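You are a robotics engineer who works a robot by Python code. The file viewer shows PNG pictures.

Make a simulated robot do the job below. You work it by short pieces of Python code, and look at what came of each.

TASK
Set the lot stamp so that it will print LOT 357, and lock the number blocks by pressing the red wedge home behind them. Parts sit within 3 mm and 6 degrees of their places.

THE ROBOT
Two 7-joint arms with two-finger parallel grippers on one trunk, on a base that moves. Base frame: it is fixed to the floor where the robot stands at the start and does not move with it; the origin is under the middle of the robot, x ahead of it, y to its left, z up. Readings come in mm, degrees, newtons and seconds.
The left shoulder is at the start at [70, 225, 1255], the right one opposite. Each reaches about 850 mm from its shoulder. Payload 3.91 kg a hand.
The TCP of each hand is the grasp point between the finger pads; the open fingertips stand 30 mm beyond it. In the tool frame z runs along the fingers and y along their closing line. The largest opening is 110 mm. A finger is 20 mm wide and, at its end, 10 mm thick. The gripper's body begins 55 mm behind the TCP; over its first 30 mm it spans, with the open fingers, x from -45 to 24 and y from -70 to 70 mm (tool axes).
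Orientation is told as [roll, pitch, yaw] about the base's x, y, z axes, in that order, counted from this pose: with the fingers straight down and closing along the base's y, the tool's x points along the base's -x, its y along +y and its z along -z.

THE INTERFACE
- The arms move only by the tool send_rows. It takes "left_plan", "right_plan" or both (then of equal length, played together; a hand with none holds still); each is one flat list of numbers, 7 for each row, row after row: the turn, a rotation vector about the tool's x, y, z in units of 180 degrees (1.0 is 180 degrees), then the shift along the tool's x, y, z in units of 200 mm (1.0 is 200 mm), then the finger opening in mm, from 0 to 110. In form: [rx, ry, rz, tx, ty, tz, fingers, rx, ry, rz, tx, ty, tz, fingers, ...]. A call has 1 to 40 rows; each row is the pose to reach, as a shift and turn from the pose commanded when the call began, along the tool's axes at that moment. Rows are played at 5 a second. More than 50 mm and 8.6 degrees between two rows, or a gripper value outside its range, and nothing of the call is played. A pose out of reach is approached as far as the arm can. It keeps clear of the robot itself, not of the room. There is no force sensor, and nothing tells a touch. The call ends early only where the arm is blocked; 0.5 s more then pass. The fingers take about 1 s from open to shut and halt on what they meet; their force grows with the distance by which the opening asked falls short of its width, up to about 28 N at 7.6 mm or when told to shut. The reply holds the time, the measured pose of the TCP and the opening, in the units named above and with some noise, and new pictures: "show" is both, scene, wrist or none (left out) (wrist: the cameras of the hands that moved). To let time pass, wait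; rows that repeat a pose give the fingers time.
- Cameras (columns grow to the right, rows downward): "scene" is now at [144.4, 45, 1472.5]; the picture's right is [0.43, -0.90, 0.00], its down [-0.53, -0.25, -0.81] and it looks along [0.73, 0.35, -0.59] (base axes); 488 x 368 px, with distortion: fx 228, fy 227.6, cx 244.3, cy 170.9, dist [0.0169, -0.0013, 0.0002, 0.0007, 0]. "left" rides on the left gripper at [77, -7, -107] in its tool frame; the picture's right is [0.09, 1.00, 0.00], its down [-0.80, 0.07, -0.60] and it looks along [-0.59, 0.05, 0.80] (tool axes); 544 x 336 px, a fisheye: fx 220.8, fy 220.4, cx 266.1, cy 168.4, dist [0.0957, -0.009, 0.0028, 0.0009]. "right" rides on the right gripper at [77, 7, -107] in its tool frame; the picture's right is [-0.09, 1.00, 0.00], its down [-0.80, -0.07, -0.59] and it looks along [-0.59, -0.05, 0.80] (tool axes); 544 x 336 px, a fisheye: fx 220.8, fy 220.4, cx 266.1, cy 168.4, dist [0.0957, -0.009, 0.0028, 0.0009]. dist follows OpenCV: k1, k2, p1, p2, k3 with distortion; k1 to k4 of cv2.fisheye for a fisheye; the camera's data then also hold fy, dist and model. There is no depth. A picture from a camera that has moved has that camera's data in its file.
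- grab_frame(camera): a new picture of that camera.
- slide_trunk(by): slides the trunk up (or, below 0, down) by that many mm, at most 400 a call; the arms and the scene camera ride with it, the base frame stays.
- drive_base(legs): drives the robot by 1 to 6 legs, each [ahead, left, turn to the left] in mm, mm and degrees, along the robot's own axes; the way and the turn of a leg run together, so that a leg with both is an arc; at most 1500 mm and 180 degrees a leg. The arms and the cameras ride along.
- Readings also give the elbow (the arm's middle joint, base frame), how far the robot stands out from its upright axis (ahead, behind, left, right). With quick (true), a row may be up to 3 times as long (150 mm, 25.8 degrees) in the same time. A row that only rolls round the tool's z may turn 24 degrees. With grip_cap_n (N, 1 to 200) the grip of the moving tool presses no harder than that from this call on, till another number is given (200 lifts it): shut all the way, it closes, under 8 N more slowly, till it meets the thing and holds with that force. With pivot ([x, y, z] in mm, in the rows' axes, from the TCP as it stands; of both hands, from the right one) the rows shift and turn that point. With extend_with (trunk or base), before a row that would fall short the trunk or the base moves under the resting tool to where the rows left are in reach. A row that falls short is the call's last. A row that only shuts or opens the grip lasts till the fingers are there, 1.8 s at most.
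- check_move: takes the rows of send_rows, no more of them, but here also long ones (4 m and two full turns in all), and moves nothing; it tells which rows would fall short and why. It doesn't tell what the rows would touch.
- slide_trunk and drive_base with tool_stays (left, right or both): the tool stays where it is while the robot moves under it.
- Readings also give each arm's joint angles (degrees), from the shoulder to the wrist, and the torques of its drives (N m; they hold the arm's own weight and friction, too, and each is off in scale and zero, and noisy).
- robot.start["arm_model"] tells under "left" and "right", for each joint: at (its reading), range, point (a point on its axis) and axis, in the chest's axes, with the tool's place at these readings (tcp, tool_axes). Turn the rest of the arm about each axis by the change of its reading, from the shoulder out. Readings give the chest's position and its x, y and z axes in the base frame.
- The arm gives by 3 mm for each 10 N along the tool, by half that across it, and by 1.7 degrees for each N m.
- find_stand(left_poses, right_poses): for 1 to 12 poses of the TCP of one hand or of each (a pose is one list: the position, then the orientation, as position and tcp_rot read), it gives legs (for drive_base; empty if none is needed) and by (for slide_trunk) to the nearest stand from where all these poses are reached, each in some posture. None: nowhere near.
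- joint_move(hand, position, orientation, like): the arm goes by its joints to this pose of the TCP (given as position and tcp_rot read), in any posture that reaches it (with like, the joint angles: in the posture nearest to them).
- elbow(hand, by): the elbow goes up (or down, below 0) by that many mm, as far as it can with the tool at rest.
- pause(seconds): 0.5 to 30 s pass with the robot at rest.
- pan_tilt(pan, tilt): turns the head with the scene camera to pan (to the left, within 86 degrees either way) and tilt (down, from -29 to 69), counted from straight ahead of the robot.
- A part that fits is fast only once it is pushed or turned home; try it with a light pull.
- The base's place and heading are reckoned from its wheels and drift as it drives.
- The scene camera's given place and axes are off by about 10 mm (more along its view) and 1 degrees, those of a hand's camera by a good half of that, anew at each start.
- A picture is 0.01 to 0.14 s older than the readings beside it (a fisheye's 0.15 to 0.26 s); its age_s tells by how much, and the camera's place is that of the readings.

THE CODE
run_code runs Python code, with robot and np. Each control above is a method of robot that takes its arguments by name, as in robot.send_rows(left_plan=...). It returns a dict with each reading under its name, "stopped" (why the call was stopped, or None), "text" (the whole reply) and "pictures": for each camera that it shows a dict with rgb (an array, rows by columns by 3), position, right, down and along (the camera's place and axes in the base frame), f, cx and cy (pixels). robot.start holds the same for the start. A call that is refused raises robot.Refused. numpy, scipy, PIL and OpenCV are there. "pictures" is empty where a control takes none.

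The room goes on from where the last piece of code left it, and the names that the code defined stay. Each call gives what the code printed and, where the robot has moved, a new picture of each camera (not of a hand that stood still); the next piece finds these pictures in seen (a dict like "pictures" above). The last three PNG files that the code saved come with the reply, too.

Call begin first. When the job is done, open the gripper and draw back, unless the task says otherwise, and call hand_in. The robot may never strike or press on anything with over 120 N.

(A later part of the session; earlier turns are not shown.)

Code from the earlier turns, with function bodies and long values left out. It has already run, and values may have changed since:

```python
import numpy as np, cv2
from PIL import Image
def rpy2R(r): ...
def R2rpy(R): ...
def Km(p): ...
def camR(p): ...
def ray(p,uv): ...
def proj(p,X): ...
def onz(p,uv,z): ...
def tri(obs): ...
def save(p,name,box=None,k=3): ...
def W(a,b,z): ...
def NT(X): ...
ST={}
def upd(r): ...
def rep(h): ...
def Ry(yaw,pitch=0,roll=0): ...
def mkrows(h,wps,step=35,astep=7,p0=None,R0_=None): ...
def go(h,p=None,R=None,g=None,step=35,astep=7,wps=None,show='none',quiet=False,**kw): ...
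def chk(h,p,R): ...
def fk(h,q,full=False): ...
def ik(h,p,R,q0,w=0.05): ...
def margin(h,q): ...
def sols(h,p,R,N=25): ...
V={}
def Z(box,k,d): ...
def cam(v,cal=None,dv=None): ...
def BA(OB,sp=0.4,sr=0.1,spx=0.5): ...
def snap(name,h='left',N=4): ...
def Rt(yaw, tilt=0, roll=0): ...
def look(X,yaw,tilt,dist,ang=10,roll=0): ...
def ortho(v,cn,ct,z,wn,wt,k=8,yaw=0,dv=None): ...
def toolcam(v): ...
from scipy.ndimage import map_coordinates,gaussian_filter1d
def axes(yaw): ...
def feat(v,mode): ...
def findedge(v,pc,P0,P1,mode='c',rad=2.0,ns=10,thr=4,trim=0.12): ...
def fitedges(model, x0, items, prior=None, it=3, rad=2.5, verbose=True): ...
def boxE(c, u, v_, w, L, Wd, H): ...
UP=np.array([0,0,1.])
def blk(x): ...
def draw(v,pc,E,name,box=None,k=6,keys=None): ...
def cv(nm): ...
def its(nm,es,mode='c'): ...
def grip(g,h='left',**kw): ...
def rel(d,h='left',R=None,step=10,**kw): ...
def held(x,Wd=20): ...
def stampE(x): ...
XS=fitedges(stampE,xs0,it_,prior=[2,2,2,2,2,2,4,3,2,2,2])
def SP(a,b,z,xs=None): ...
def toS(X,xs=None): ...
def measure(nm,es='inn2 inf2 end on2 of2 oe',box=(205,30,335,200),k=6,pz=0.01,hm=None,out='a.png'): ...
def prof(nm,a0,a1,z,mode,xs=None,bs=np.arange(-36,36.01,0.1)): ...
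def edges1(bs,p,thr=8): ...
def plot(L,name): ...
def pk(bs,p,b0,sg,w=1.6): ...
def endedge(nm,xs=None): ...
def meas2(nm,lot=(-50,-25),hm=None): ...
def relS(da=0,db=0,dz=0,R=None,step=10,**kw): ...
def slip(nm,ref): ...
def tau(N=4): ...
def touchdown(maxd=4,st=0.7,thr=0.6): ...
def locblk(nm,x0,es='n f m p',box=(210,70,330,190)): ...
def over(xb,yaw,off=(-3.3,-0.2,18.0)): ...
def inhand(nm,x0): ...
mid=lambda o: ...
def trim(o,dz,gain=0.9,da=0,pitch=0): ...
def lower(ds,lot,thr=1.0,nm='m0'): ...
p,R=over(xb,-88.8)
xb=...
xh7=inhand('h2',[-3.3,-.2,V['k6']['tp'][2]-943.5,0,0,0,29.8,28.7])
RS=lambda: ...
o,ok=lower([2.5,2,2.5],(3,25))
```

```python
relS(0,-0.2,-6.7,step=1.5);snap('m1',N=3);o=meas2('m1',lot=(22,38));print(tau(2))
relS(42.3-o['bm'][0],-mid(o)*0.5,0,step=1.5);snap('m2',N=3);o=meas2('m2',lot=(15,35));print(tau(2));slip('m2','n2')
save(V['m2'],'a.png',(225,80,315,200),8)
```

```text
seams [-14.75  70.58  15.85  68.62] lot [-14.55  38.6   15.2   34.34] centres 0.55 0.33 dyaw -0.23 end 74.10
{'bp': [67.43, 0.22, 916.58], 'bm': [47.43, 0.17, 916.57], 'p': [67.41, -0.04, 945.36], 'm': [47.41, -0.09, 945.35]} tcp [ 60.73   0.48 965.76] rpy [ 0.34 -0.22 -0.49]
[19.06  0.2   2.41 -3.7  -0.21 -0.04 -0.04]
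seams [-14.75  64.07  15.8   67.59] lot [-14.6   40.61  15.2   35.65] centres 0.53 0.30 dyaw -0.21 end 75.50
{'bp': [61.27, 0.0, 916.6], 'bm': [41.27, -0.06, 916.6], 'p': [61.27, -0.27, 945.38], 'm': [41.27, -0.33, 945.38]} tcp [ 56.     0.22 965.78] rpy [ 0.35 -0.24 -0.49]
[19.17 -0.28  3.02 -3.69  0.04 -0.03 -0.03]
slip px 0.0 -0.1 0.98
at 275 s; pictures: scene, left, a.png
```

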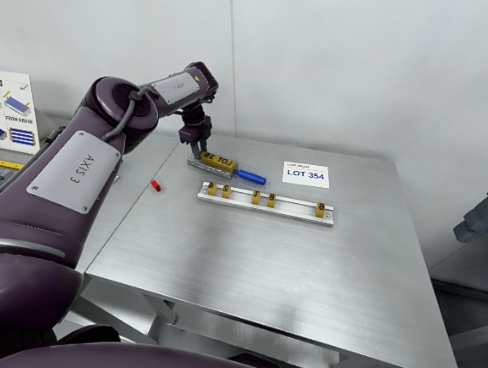

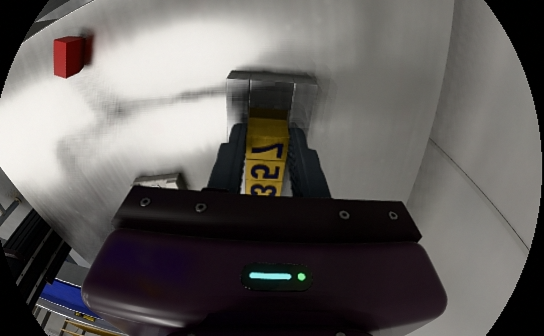

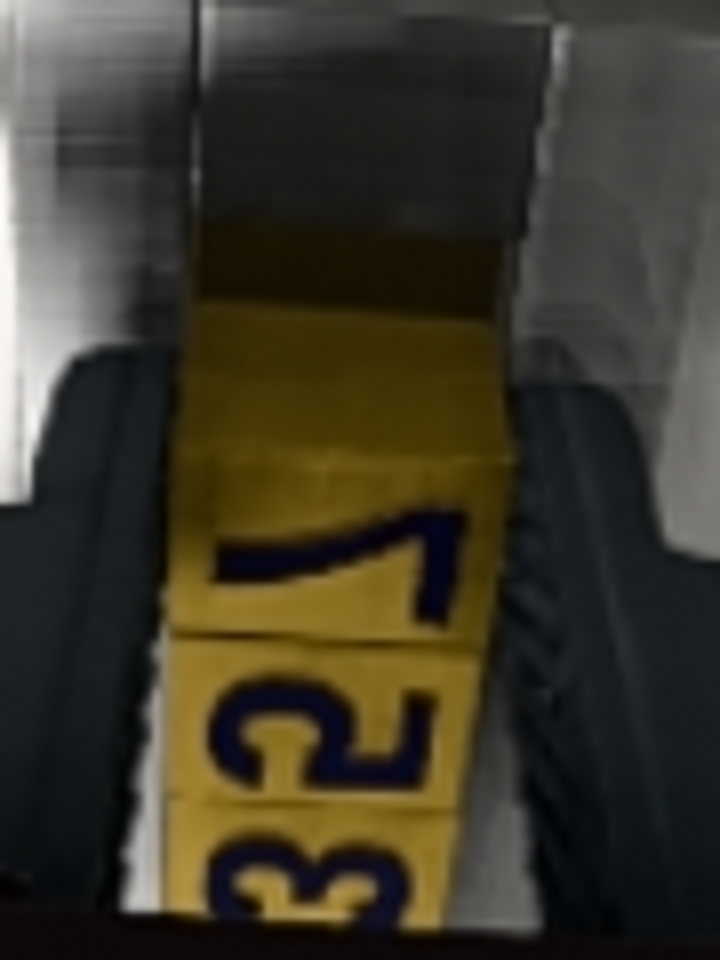

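```python
relS(-1.8,0,-0.3,step=1);snap('m3',N=3);o=meas2('m3',lot=(15,35));print(tau(2))
print(touchdown(3.2,0.6,0.5));snap('m4',N=3);o=meas2('m4',lot=(15,35));slip('m4','n2')
save(V['m4'],'a.png',(225,80,315,200),8)
```

```text
seams [-15.    71.98  15.6   97.6 ] lot [-14.75  41.37  15.15  36.43] centres 0.30 0.20 dyaw -0.09 end 75.40
{'bp': [60.35, 0.0, 916.62], 'bm': [40.35, -0.06, 916.61], 'p': [60.34, -0.32, 945.4], 'm': [40.34, -0.38, 945.39]} tcp [ 54.96  -0.04 965.8 ] rpy [ 0.46 -0.21 -0.38]
[18.86  0.04  2.82 -3.52 -0.27 -0.04 -0.04]
0.6 [924.88 154.38 965.6 ] [ 0.41 -0.44  0.31 -0.04  0.3  -0.01  0.02]
1.2 [923.84 154.5  964.6 ] [ 0.2   0.57  0.1   0.07  0.01 -0.05  0.  ]
1.8 [923.72 154.23 963.8 ] [-0.79  0.62 -0.07  0.44 -0.43  0.1  -0.01]
True
seams [-15.1   78.07  15.4   85.46] lot [-14.9   40.05  14.95  34.87] centres 0.15 0.03 dyaw -0.12 end 75.20
{'bp': [59.35, 0.03, 914.53], 'bm': [39.35, -0.03, 914.5], 'p': [59.31, -0.31, 943.3], 'm': [39.31, -0.37, 943.27]} tcp [ 53.7   -0.21 963.7 ] rpy [ 0.49 -0.15 -0.39]
slip px 0.0 -0.1 0.98
at 285 s; pictures: scene, a.png
```

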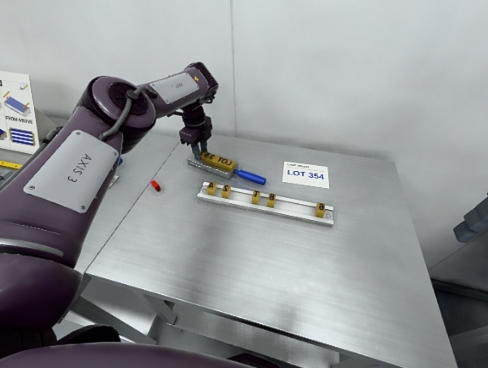

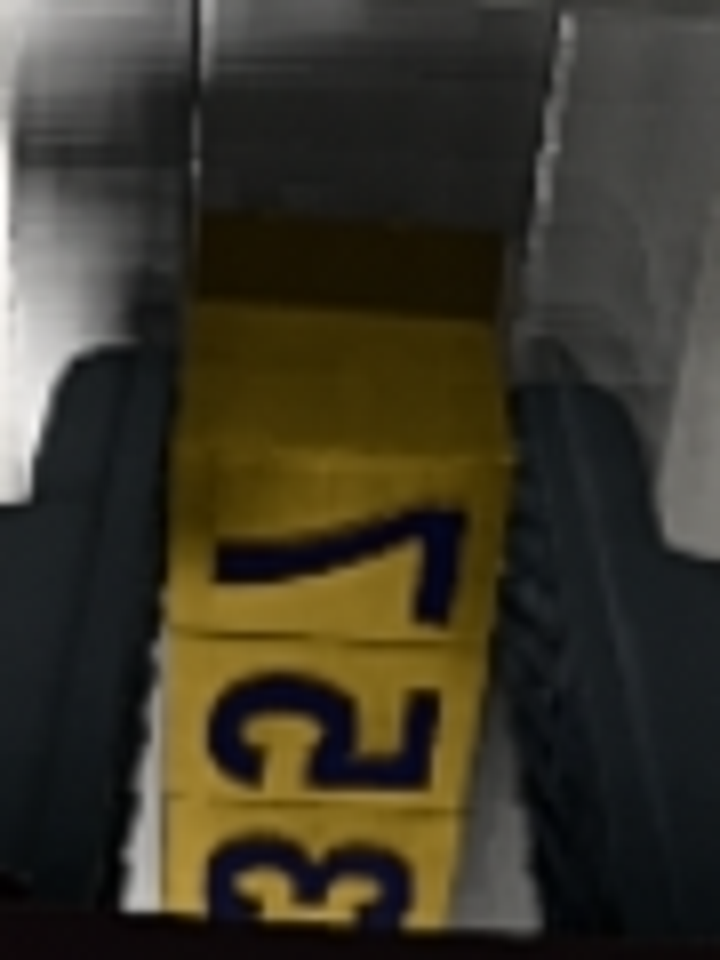

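```python
relS(0,0,0.3);grip(43)
relS(0,0,20,step=7);go('left',SP(20,0,1000),RS());snap('j3',N=3)
go('left',SP(35,25,1000),Rt(XS[3]),g=100);snap('j4',N=3)
save(V['j3'],'a.png',(215,10,335,190),6)
save(V['j4'],'b.png',(150,20,390,150),6)
```

```text
gap 42.7 None
left ntz [917.51 119.98 999.2 ] rpy [ -0.2   0.1 -78. ] gap 42.7 q [102.0, 17.7, -134.2, 38.3, -72.2, 38.3, 11.6] stop None
left ntz [935.54 126.89 999.7 ] rpy [ -0.4   0.  -15.4] gap 99.8 q [97.5, 10.2, -146.3, 24.2, -68.9, 52.7, 72.5] stop None
at 294 s; pictures: scene, left, a.png, b.png
```

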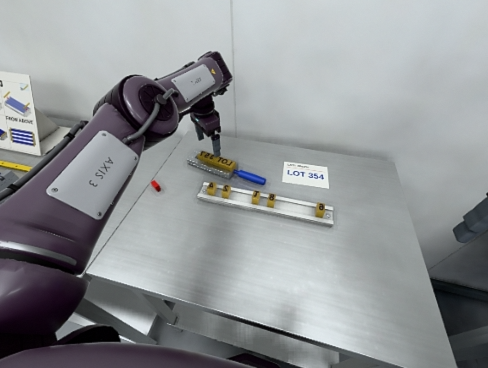

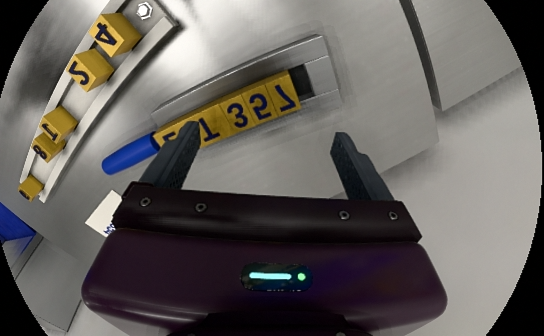

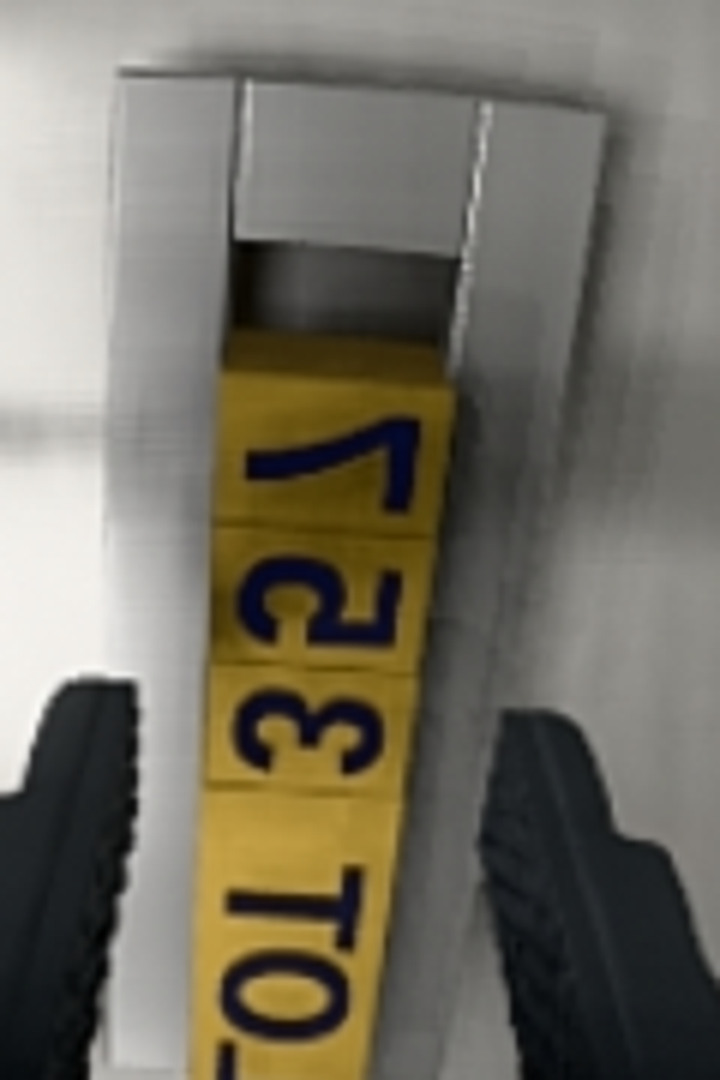

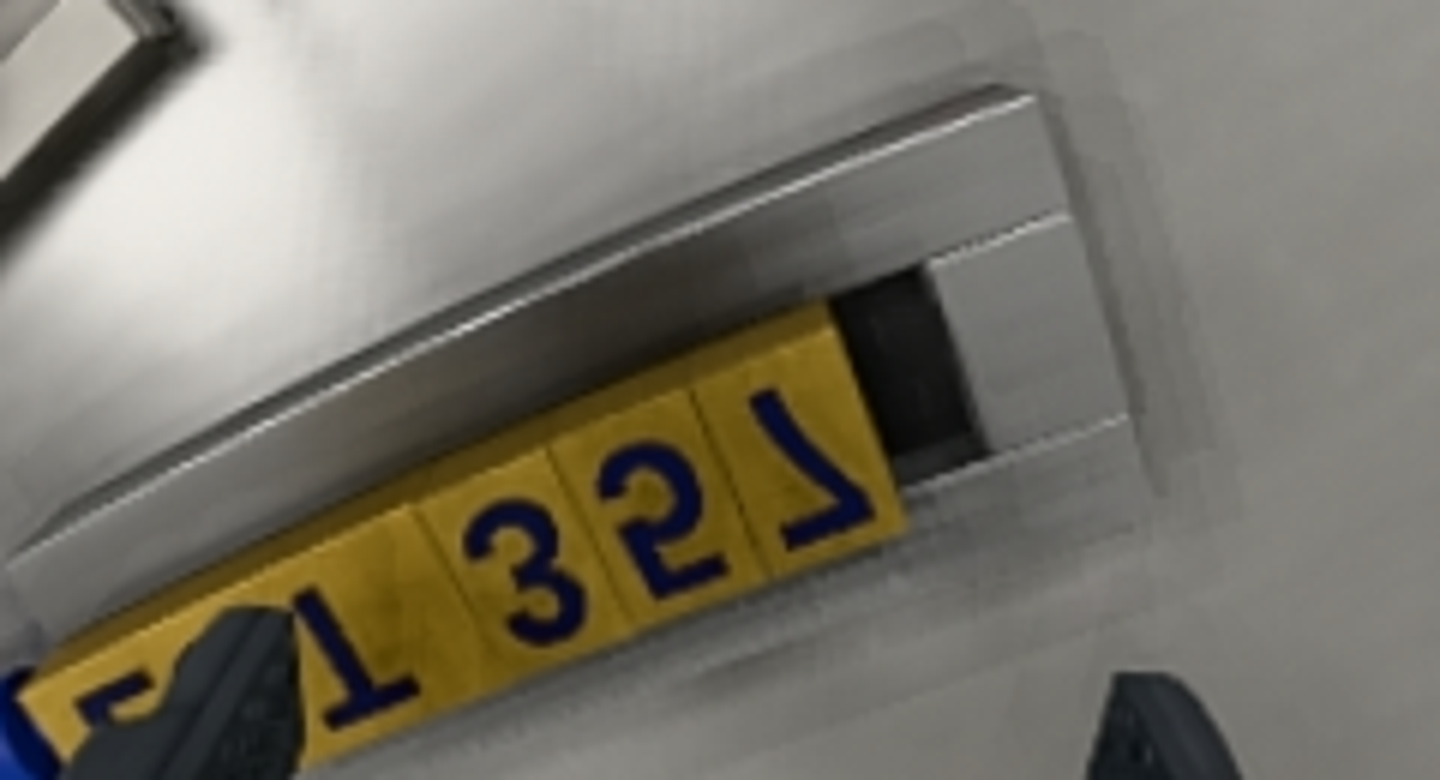

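```python
def wdg(x): return boxE(W(x[0],x[1],x[2]),*axes(x[3]),UP,x[4],x[5],15)
# u axis (L) along the wedge's length
Rw=Rt(-30.5)
pw=W(770.5,248.25,927.9)-Rw@np.array([-4.5,-0.2,20.5])
go('left',wps=[(W(860,170,1010),Rt(-31),None),(pw+[0,0,62],Rw,44),(pw+[0,0,25],Rw,None)],step=25);snap('w2')
def locw(nm,x0,pz=0.01):
    v=V[nm];pc=cv(nm)
    x=fitedges(wdg,x0,[(v,pc,e,'r') for e in 'n f m p'.split()],prior=[3,3,pz,2,.5,.5])
    c=W(*x[:3]);e=v['tR'].T@(c-v['tp']);print('wedge',x,'in tool',e,'tcp',NT(v['tp']),R2rpy(v['tR'])-[0,0,23.4])
    draw(v,pc,wdg(x),'a.png',(220,90,320,180),k=10,keys='n f m p'.split());return x,e
xw,e=locw('w2',[770.5,248.25,927.9,59.5,29.7,13.9])
```

```text
left ntz [766.89 251.84 970.6 ] rpy [ 0.1 -0.3 -7.3] gap 43.7 q [108.1, 62.1, -121.2, 81.3, -75.7, 10.4, 78.3] stop None
 n n10 0.00±0.07; f n10 -0.00±0.06; m n10 -0.01±0.08; p n4 0.03±0.36;
wedge [770.51 247.69 927.9   59.55  29.84  14.36] in tool [-4.92 -1.87 43.27] tcp [766.92 251.92 971.13] [  0.09  -0.43 -30.71]
at 299 s; pictures: scene, left, a.png
```

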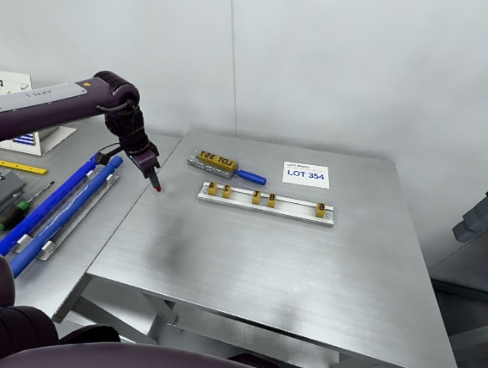

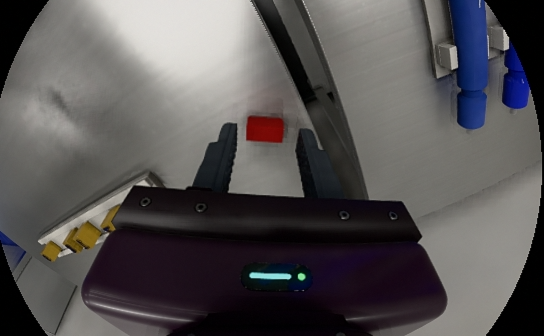

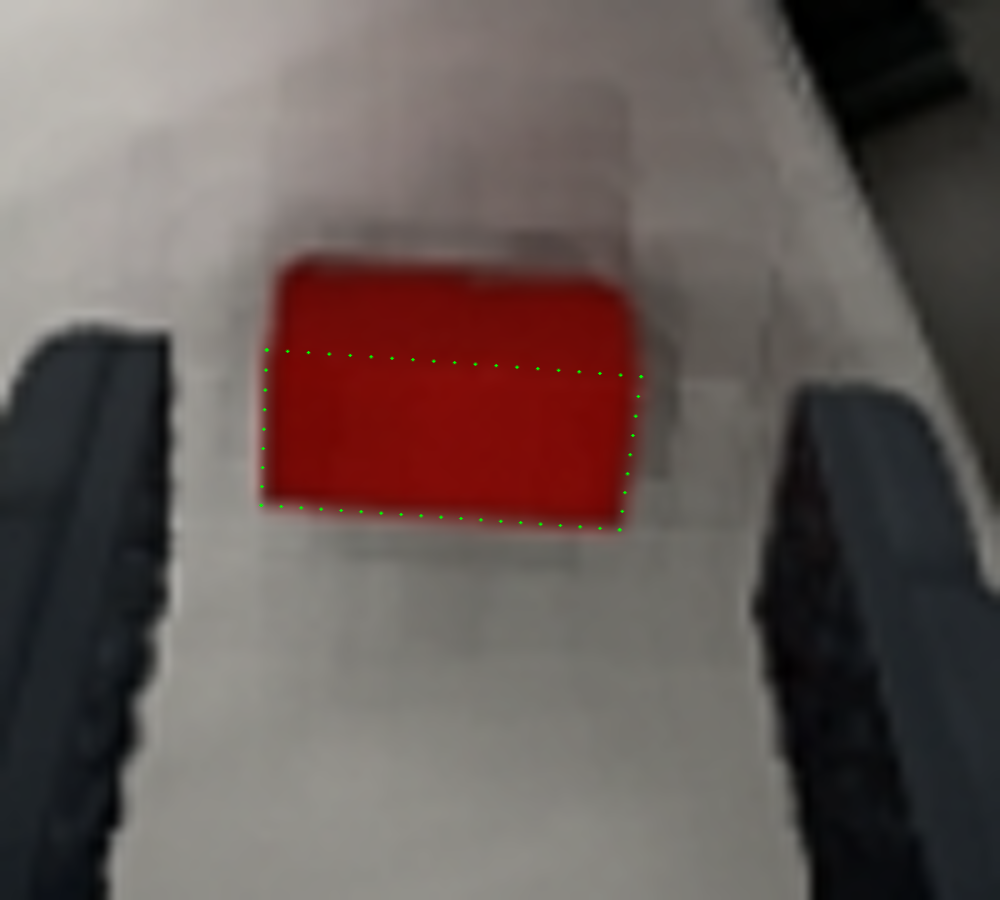

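```python
tg=np.array([-4.5,-0.2,20.5])
Rw=Rt(xw[3]-90)
pw=W(*xw[:3])-Rw@tg
go('left',wps=[(pw+[0,0,18],Rw,None),(pw+[0,0,1],Rw,None)],step=6);snap('w3',N=3);xw,e=locw('w3',xw)
for i in range(4):
    d=e-tg
    if abs(d[1])<0.5 and abs(d[0])<0.8 and abs(d[2])<0.8:break
    rel(V['w3']['tR']@d*0.6,step=2,quiet=True);snap('w3',N=3);xw,e=locw('w3',xw)
```

```text
left ntz [768.14 251.96 949.3 ] rpy [ 0.3  0.  -6.8] gap 43.7 q [107.7, 60.7, -124.9, 81.2, -71.9, 10.9, 80.2] stop None
 n n10 0.00±0.08; f n10 -0.00±0.08; m n10 -0.00±0.08;    p none;
wedge [771.05 248.53 927.9   59.56  29.86  14.36] in tool [-4.06 -0.82 22.01] tcp [767.9  251.17 949.91] [  0.34   0.02 -30.22]
 n n10 -0.00±0.14; f n10 -0.00±0.08; m n10 0.00±0.08;    p none;
wedge [770.66 248.15 927.9   59.58  29.96  14.35] in tool [-5.47 -0.35 22.19] tcp [766.04 251.08 950.09] [  0.37   0.02 -30.19]
 n n10 -0.00±0.05; f n10 0.00±0.05; m n10 -0.00±0.05;    p none;
wedge [770.85 248.18 927.9   59.53  29.84  14.36] in tool [-4.11  0.16 19.91] tcp [767.15 249.99 947.81] [  0.4   -0.01 -30.24]
at 306 s; pictures: scene, left, a.png
```

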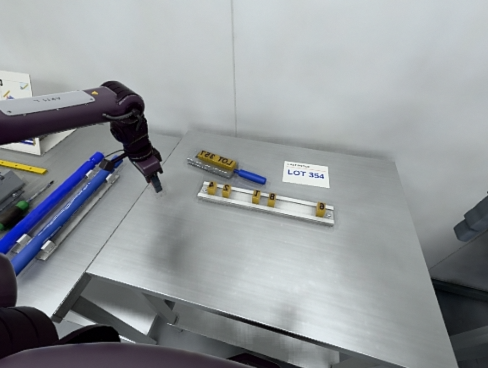

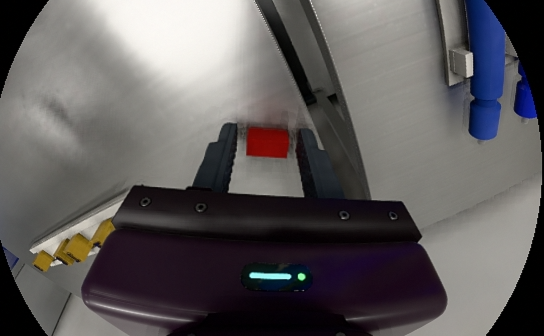

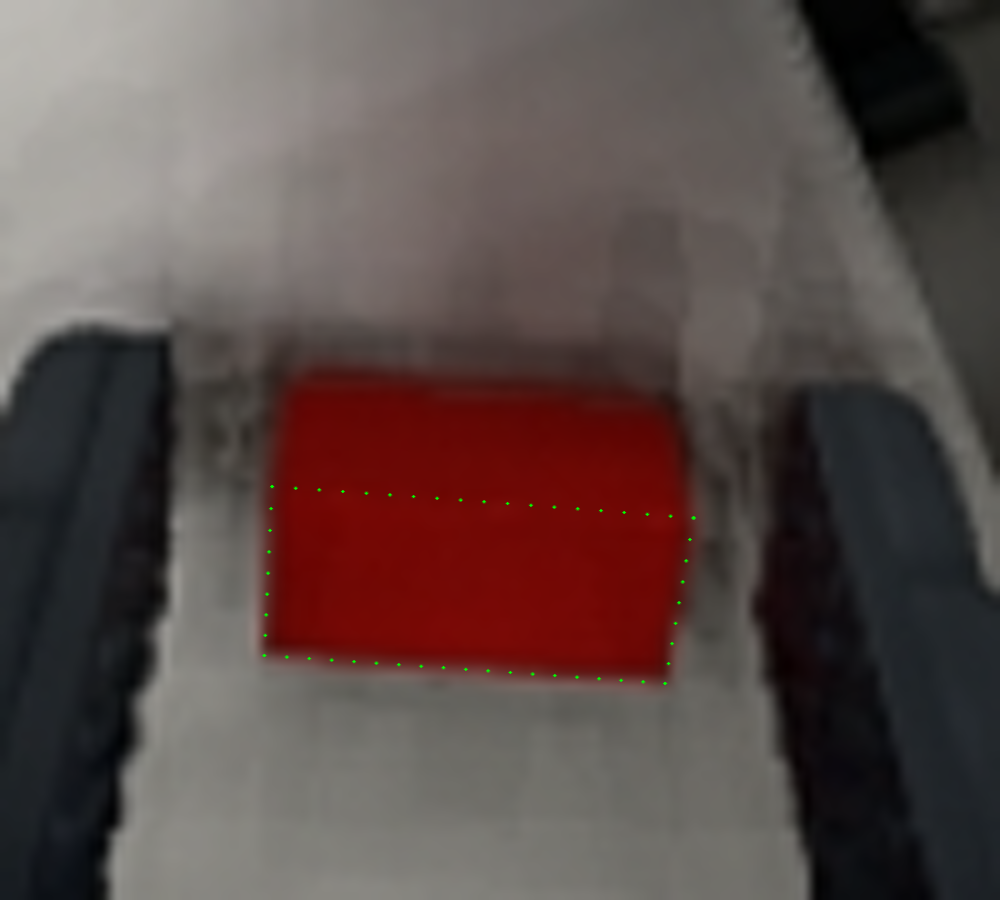

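```python
grip(0,grip_cap_n=24);snap('w4',N=3);xw2,e=locw('w4',xw)
rel([0,0,20],step=5);go('left',W(770,200,1000),Rt(-70));go('left',W(800,170,1000),RS());snap('w5',N=3)
Image.fromarray(np.hstack([cv2.resize(V[k]['rgb'][105:175,228:308],None,fx=9,fy=9,interpolation=cv2.INTER_CUBIC) for k in('w4','w5')])).save('b.png')
```

```text
gap 28.9 None
 n n10 -0.00±0.09; f n10 0.00±0.10; m n10 0.00±0.07;    p none;
wedge [770.12 248.19 927.9   59.83  29.78  14.35] in tool [-3.96 -0.18 19.47] tcp [766.77 250.3  947.37] [  0.1    0.02 -30.18]
left ntz [767.01 250.6  968.  ] rpy [ 0.1  0.  -6.8] gap 28.9 q [109.7, 61.2, -123.8, 81.8, -75.0, 11.3, 79.9] stop None
left ntz [ 769.89  199.34 1001.6 ] rpy [ -0.1   0.1 -46.7] gap 28.9 q [115.9, 57.1, -125.7, 87.8, -77.1, 14.1, 48.7] stop None
left ntz [800.9  170.55 998.6 ] rpy [  0.2   0.4 -77.9] gap 28.9 q [114.6, 49.0, -127.7, 83.0, -73.2, 17.5, 20.9] stop None
at 315 s; pictures: scene, left, a.png, b.png
```

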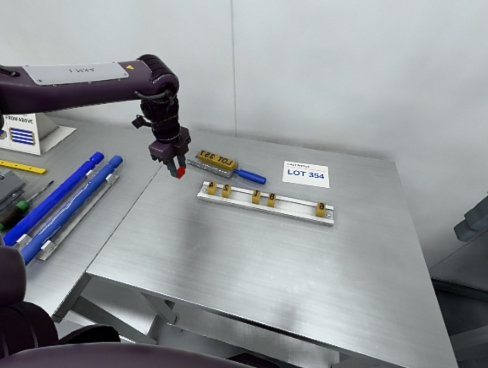

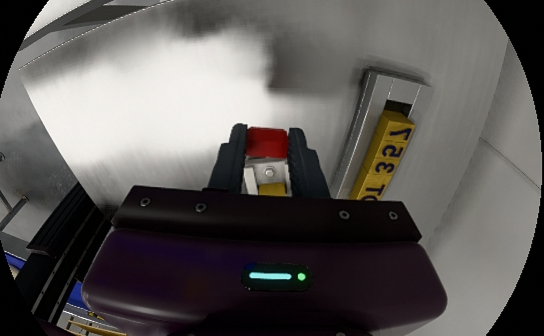

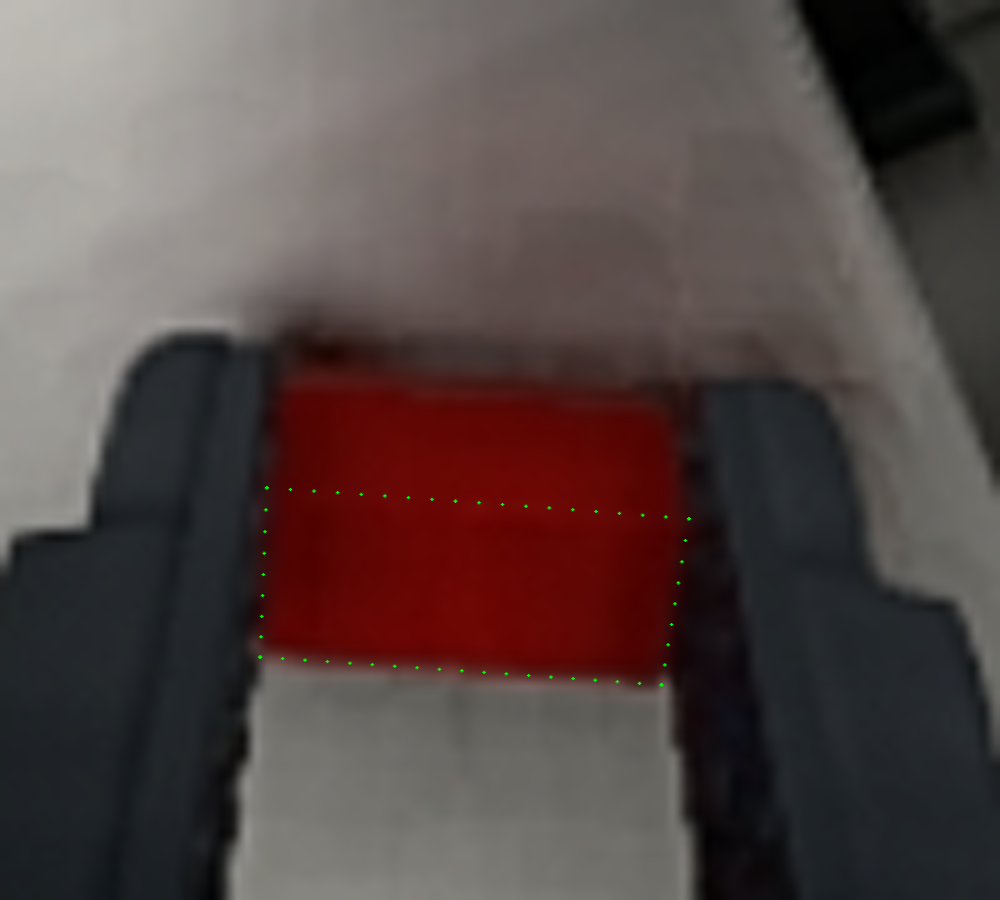

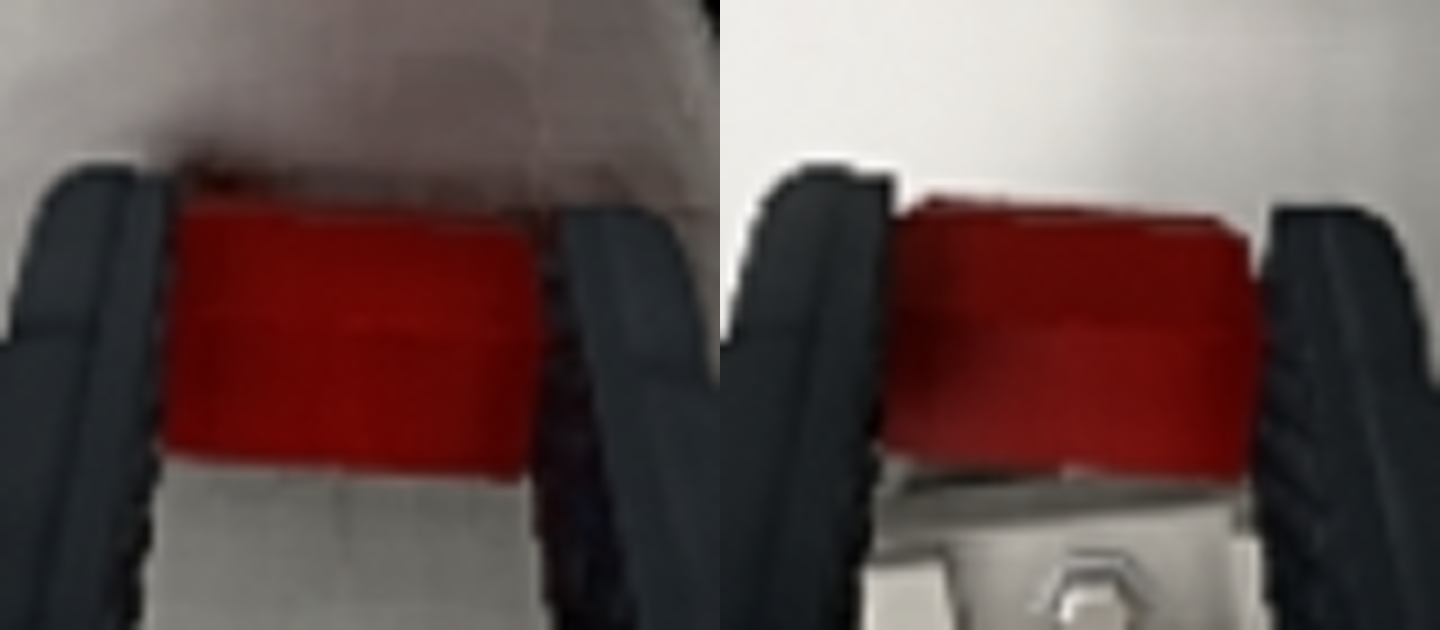

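```python
HM=held([-4.0,-0.2,19.6,0,0,0,29.8,17],Wd=14.3)
chk('left',SP(71,0.5,997),RS())
go('left',wps=[(SP(68,-20,1003),RS(),None),(SP(71,0,997),RS(),None)],step=20);snap('p0')
def aprof(nm,z,a0,a1,mode='l',bs=(-12,-11,-10.5,11,12,13)):
    v=V[nm];pc=cv(nm);F=feat(v,mode)[...,0];As=np.arange(a0,a1,0.1);out=0
    for b in bs:
        u=proj(pc,np.array([SP(a,b,z) for a in As]));out=out+map_coordinates(F,[u[:,1],u[:,0]],order=3)/len(bs)
    return As,out
def ameas(nm):
    As,p=aprof(nm,928.4,90,102,bs=np.r_[-28:-18:2,-12:12:2,18:28:2]);print('outer end',edges1(As,p,6))
    As,p=aprof(nm,944,-6,64,bs=(-13.5,-13,-12.5,12.5,13,13.5));q=p-gaussian_filter1d(p,15)
    print('seams',[ (round(float(As[m][np.argmin(q[m])]),1),round(float(q[m].min()),1)) for m in [np.abs(As-a)<3 for a in(0,20,40)]])
o=meas2('p0',lot=(0,30));ameas('p0')
for k in ('j3','m4'):ameas(k);print(endedge(k))
draw(V['p0'],cv('p0'),stampE(XS),'a.png',(215,60,325,200),k=7,keys=['end','oe','lp','of','on']);
```

```text
left hand would fall short: row 2 (row 2: joint 3 at its end (1 is at the shoulder); short by 3.0 mm and 0.0 degrees; another posture of the arm reaches the last pose; with extend_with the robot looks for a place from which the rows are in reach)
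left ntz [926.52 168.49 995.2 ] rpy [ -0.1  -0.2 -78.3] gap 28.9 q [94.5, 11.9, -145.7, 16.7, -74.2, 53.5, -0.4] stop None
seams [-15.95  57.77  14.85  58.97] lot [-15.75  30.44  14.2   29.68] centres -0.55 -0.77 dyaw -0.18 end 74.80
{'bp': [71.92, -0.6, 958.72], 'bm': [57.62, -0.69, 958.74], 'p': [71.95, -0.57, 975.72], 'm': [57.65, -0.66, 975.74]} tcp [ 68.39  -0.95 995.32] rpy [-0.11 -0.1  -0.54]
outer end [(95.5, -23), (100.5, -10)]
seams [(-1.5, -8.2), (18.9, -7.4), (37.1, -10.6)]
outer end [(95.4, -42), (97.1, 14), (99.3, 18)]
seams [(-1.4, -14.1), (19.0, -12.0), (39.6, -13.4)]
(np.float64(74.9999999999996), np.float64(63.057524523879664))
outer end [(92.3, 11), (94.1, 8), (95.4, -24), (99.5, -10), (101.5, 49)]
seams [(2.0, -23.3), (19.4, -12.0), (39.6, -9.8)]
(np.float64(75.19999999999959), np.float64(6.617730891032124))
at 320 s; pictures: scene, left, a.png
```

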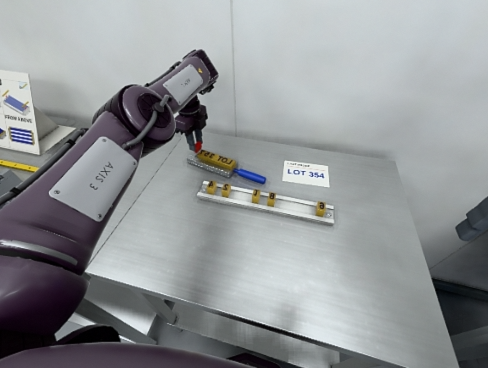

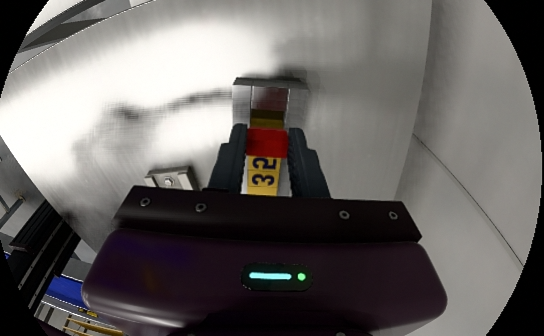

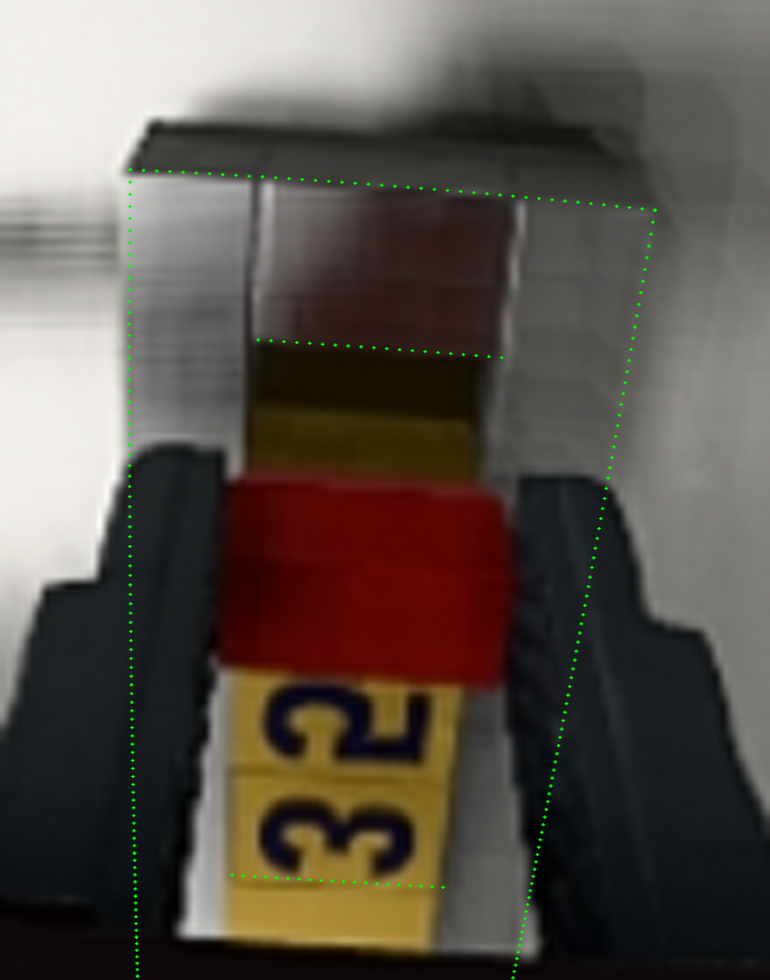

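```python
go('left',W(860,70,1012),RS(),step=25)
print(ST['r']['robot x, y, heading'],NT(np.r_[ST['r']['robot x, y, heading'][:2],0]),ST['r']['chest position'])
for d in [(0,0,0),(0,90,0),(10,90,0),(10,90,-60),(10,90,40),(10,60,0)]:
    out=[]
    for z in(997,960):
        q,e=ik('left',SP(71,0,z)-W(*d),RS(),ST['left']['q']);out.append((q.round(0).tolist(),round(e,1)))
    print(d,out)
```

```text
left ntz [ 861.89   70.5  1011.7 ] rpy [ -0.2  -0.1 -78.2] gap 28.9 q [104.6, 31.0, -115.2, 65.6, -79.1, 18.7, 22.8] stop None
[305.0, -62.7, 22.6] [ 255.01 -178.67    0.  ] [312.6, -61.5, 1260.4]
(0, 0, 0) [([96.0, 14.0, -147.0, 21.0, -69.0, 53.0, 5.0], np.float64(1.5)), ([92.0, 13.0, -147.0, 20.0, -64.0, 53.0, 8.0], np.float64(1.0))]
(0, 90, 0) [([101.0, 11.0, -141.0, 35.0, -67.0, 46.0, 18.0], np.float64(0.0)), ([96.0, 10.0, -140.0, 32.0, -65.0, 44.0, 18.0], np.float64(0.0))]
(10, 90, 0) [([102.0, 14.0, -135.0, 40.0, -70.0, 39.0, 17.0], np.float64(0.0)), ([97.0, 14.0, -132.0, 37.0, -69.0, 36.0, 16.0], np.float64(0.0))]
(10, 90, -60) [([110.0, 13.0, -142.0, 42.0, -70.0, 48.0, 18.0], np.float64(0.0)), ([105.0, 14.0, -138.0, 41.0, -70.0, 42.0, 18.0], np.float64(0.0))]
(10, 90, 40) [([96.0, 14.0, -132.0, 36.0, -69.0, 36.0, 16.0], np.float64(0.0)), ([91.0, 12.0, -132.0, 32.0, -66.0, 35.0, 16.0], np.float64(0.0))]
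(10, 60, 0) [([102.0, 16.0, -137.0, 38.0, -70.0, 41.0, 14.0], np.float64(0.0)), ([96.0, 16.0, -134.0, 35.0, -68.0, 38.0, 13.0], np.float64(0.0))]
at 322 s; pictures: scene, left
```

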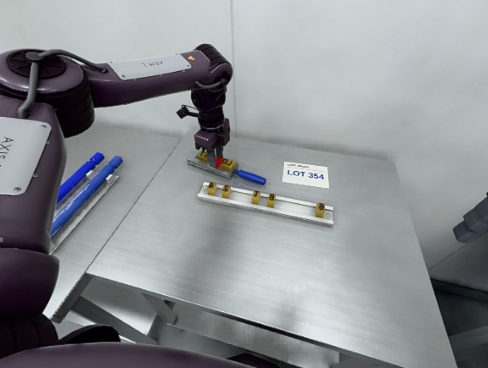

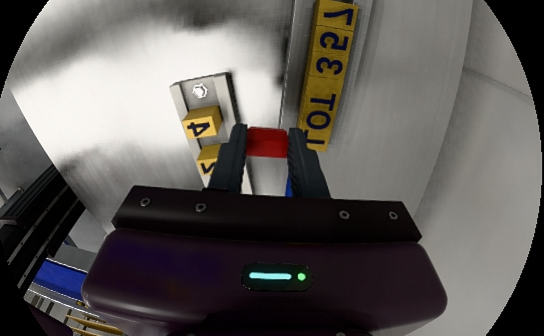

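```python
r=upd(robot.drive_base(legs=[[0,80,0],[10,0,0]]));print(r['stopped'],r['robot x, y, heading']);rep('left')
go('left',SP(55,0,1005),RS(),step=20);snap('p1')
draw(V['p1'],cv('p1'),stampE(XS),'a.png',(205,30,335,200),k=6,keys=['end','oe','lp','of','on']);
```

```text
stopped in leg 2: the robot was blocked (the scanner: something stands in the base's way); the commanded pose is now the measured one [276.3, 8.1, 22.6]
left ntz [ 861.72  149.68 1011.2 ] rpy [ -0.1  -0.1 -77.8] gap 28.9 q [104.6, 31.1, -115.1, 65.7, -79.0, 18.6, 23.1] stop stopped in leg 2: the robot was blocked (the scanner: something stands in the base's way); the commanded pose is now the measured one
left ntz [ 926.37  155.05 1004.  ] rpy [ -0.1  -0.1 -77.8] gap 28.9 q [100.9, 12.3, -132.1, 34.2, -75.0, 38.7, 12.7] stop None
at 329 s; pictures: scene, right, left, a.png
```

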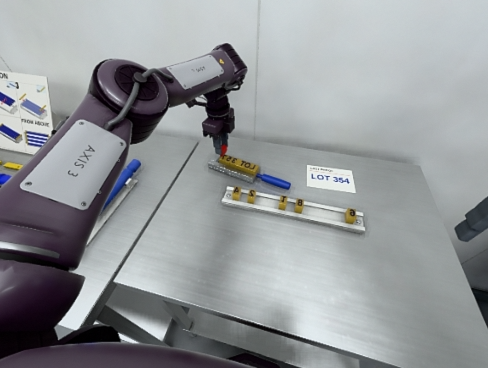

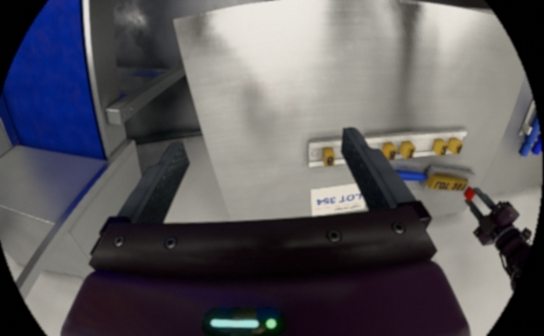

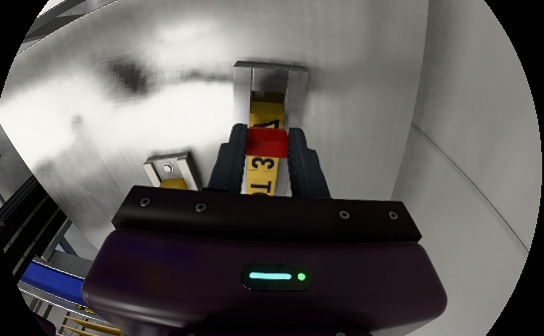

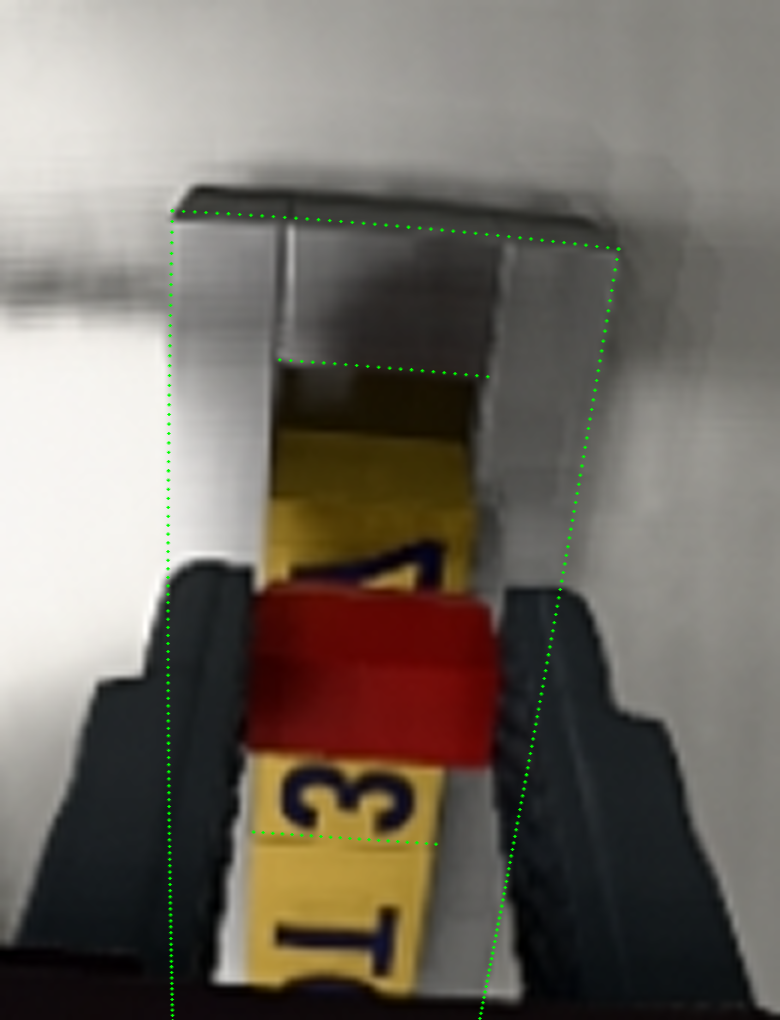

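```python
chk('left',SP(71,0.5,992),RS())
go('left',SP(70.5,0.5,992),RS(),step=6);snap('p2');o=meas2('p2',lot=(5,30));ameas('p2')
ca=lambda o:(o['bp'][0]+o['bm'][0])/2
print('centre a',ca(o))
relS((67.6-ca(o))*0.7,-mid(o)*0.6,-8,step=2);snap('p3');o=meas2('p3',lot=(10,35));ameas('p3');print('centre a',ca(o),tau(2))
save(V['p3'],'a.png',(215,60,325,200),7)
```

```text
every row is in reach
left ntz [928.54 171.65 994.2 ] rpy [  0.2   0.  -78. ] gap 28.9 q [99.5, 13.1, -132.9, 32.7, -73.5, 38.8, 11.6] stop None
seams [-14.8   67.21  16.35  39.39] lot [-14.85  33.35  15.25  31.36] centres 0.78 0.20 dyaw -0.48 end 73.50
{'bp': [74.75, 0.05, 957.6], 'bm': [60.45, 0.1, 957.59], 'p': [74.74, -0.02, 974.6], 'm': [60.44, 0.04, 974.59]} tcp [ 69.84   0.75 994.2 ] rpy [ 0.22  0.03 -0.25]
outer end [(94.0, -14), (99.0, -8), (101.5, 22)]
seams [(-2.1, -8.0), (17.6, -13.0), (39.1, -19.1)]
centre a 67.6008726870505
seams [-14.5   38.21  16.55  50.23] lot [-14.7   34.98  15.45  32.28] centres 1.03 0.38 dyaw -0.58 end 74.00
{'bp': [75.43, -0.34, 950.01], 'bm': [61.13, -0.27, 950.0], 'p': [75.42, -0.41, 967.01], 'm': [61.12, -0.33, 967.0]} tcp [ 71.02   0.61 986.61] rpy [ 0.21  0.04 -0.29]
outer end [(95.2, -15), (100.2, -9)]
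seams [(-2.6, -19.5), (18.5, -10.7), (39.2, -23.3)]
centre a 68.28412638852373 [18.68 -0.17  3.71 -3.1   0.05 -0.03 -0.03]
at 337 s; pictures: scene, left, a.png
```

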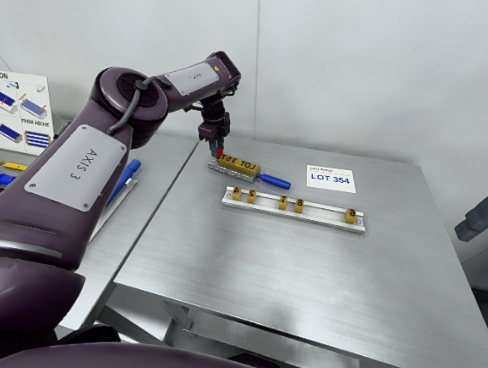

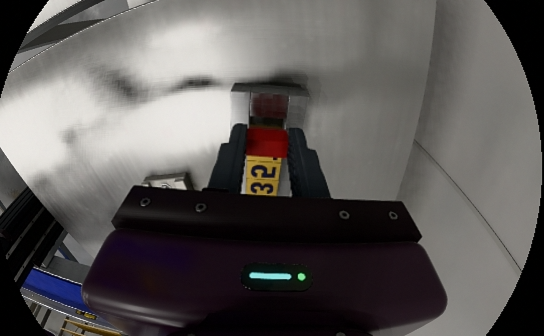

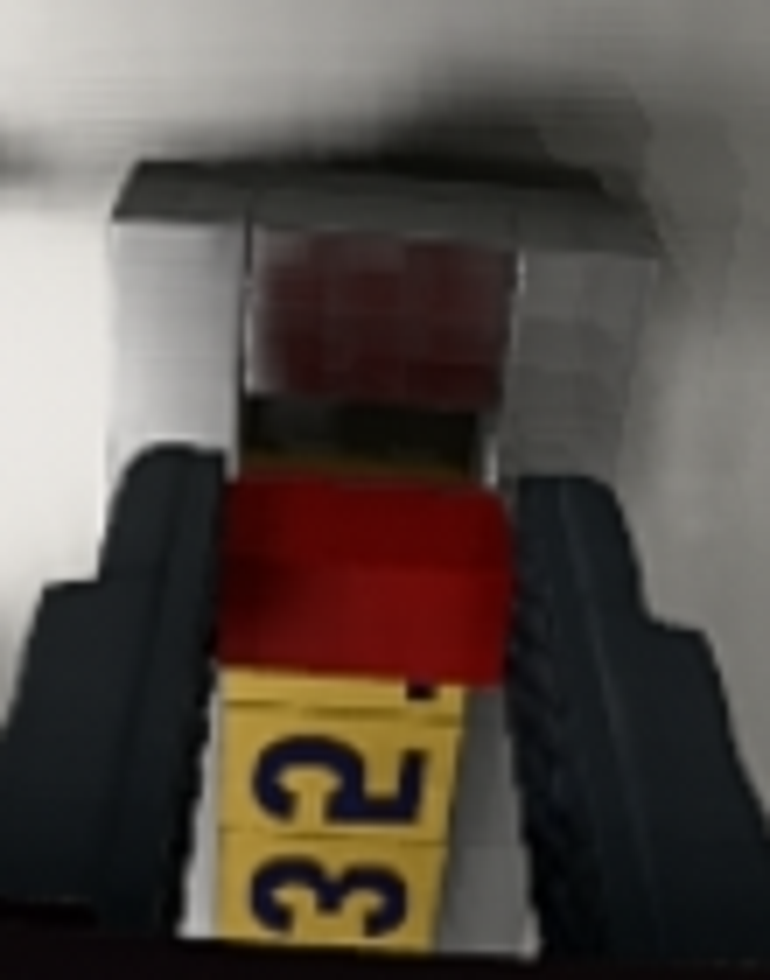

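```python
def wslip(nm):
    v=V[nm];tc=toolcam(v);E=held([-4.0,-0.2,19.6,0,0,0,29.8,17],Wd=14.3);o=[]
    for e in('m','bp'):
        ms=findedge(v,tc,*E[e],mode='r',rad=3.5,thr=2)
        if ms:
            X=E[e][0]+(E[e][1]-E[e][0])*np.array([m[0] for m in ms])[:,None];o.append(round(float(np.mean((np.array([m[1] for m in ms])-proj(tc,X).reshape(-1,2))[:,1])),2))
    return o
T0=tau(3);print(T0,wslip('p3'))
for d in (4,4,3,3,3):
    relS(0,0.05,-d,step=1.5);snap('p4',N=2);o=meas2('p4',lot=(22,40));t1=tau(2);print('   z',o['m'][2].round(1),'dtau',t1-T0,'slip',wslip('p4'))
    if T0[0]-t1[0]>1.2:break
save(V['p4'],'a.png',(215,60,325,200),7)
```

```text
[18.58 -0.15  3.81 -3.08  0.04 -0.03 -0.04] [-0.27, -0.06]
seams [-14.55  32.99  16.2   53.97] lot [-14.9   37.62  15.05  34.31] centres 0.83 0.08 dyaw -0.77 end 73.60
{'bp': [76.04, 0.24, 946.12], 'bm': [61.74, 0.35, 946.12], 'p': [76.04, 0.19, 963.12], 'm': [61.74, 0.3, 963.12]} tcp [ 71.26   0.97 982.72] rpy [ 0.18 -0.02 -0.35]
   z 963.1 dtau [ 0.06 -0.04 -0.27  0.14 -0.03 -0.02  0.01] slip [0.11, -1.24]
seams [-14.6   47.99  16.5   54.2 ] lot [-14.75  38.38  15.45  33.59] centres 0.95 0.35 dyaw -0.62 end 74.30
{'bp': [75.46, -0.39, 942.65], 'bm': [61.16, -0.29, 942.64], 'p': [75.44, -0.45, 959.65], 'm': [61.14, -0.36, 959.64]} tcp [ 71.34   0.48 979.25] rpy [ 0.21  0.04 -0.22]
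   z 959.6 dtau [ 0.11 -0.02 -0.06  0.05 -0.03  0.    0.01] slip [0.2, -1.34]
seams [-15.25  54.99  15.75  53.39] lot [-15.35  39.79  14.75  35.26] centres 0.25 -0.30 dyaw -0.57 end 76.80
{'bp': [73.75, -0.62, 938.9], 'bm': [59.45, -0.55, 938.89], 'p': [73.73, -0.68, 955.9], 'm': [59.44, -0.6, 955.88]} tcp [ 72.12  -0.42 975.5 ] rpy [ 0.2   0.07 -0.28]
   z 955.9 dtau [ 0.04  0.08  0.06  0.15  0.    0.01 -0.02] slip [1.06, -1.22]
seams [-14.45  46.57  16.65  58.71] lot [-14.65  42.69  15.5   37.6 ] centres 1.10 0.43 dyaw -0.70 end 76.40
{'bp': [74.08, 0.05, 936.38], 'bm': [59.78, 0.15, 936.37], 'p': [74.07, -0.02, 953.38], 'm': [59.77, 0.08, 953.37]} tcp [ 72.08   1.06 972.98] rpy [ 0.21  0.01 -0.3 ]
   z 953.4 dtau [ 0.03  0.09 -0.17 -0.03  0.   -0.01  0.  ] slip [0.65, -0.75]
seams [-13.6   34.13  16.9   45.94] lot [-13.75  42.1   16.1   37.07] centres 1.65 1.18 dyaw -0.49 end 76.80
{'bp': [72.61, -0.63, 932.31], 'bm': [58.31, -0.57, 932.3], 'p': [72.6, -0.68, 949.31], 'm': [58.3, -0.62, 949.3]} tcp [ 71.     0.98 968.91] rpy [ 0.19  0.03 -0.25]
   z 949.3 dtau [ 0.05 -0.02 -0.16  0.07 -0.    0.01  0.01] slip [0.47, -0.31]
at 353 s; pictures: scene, left, a.png
```

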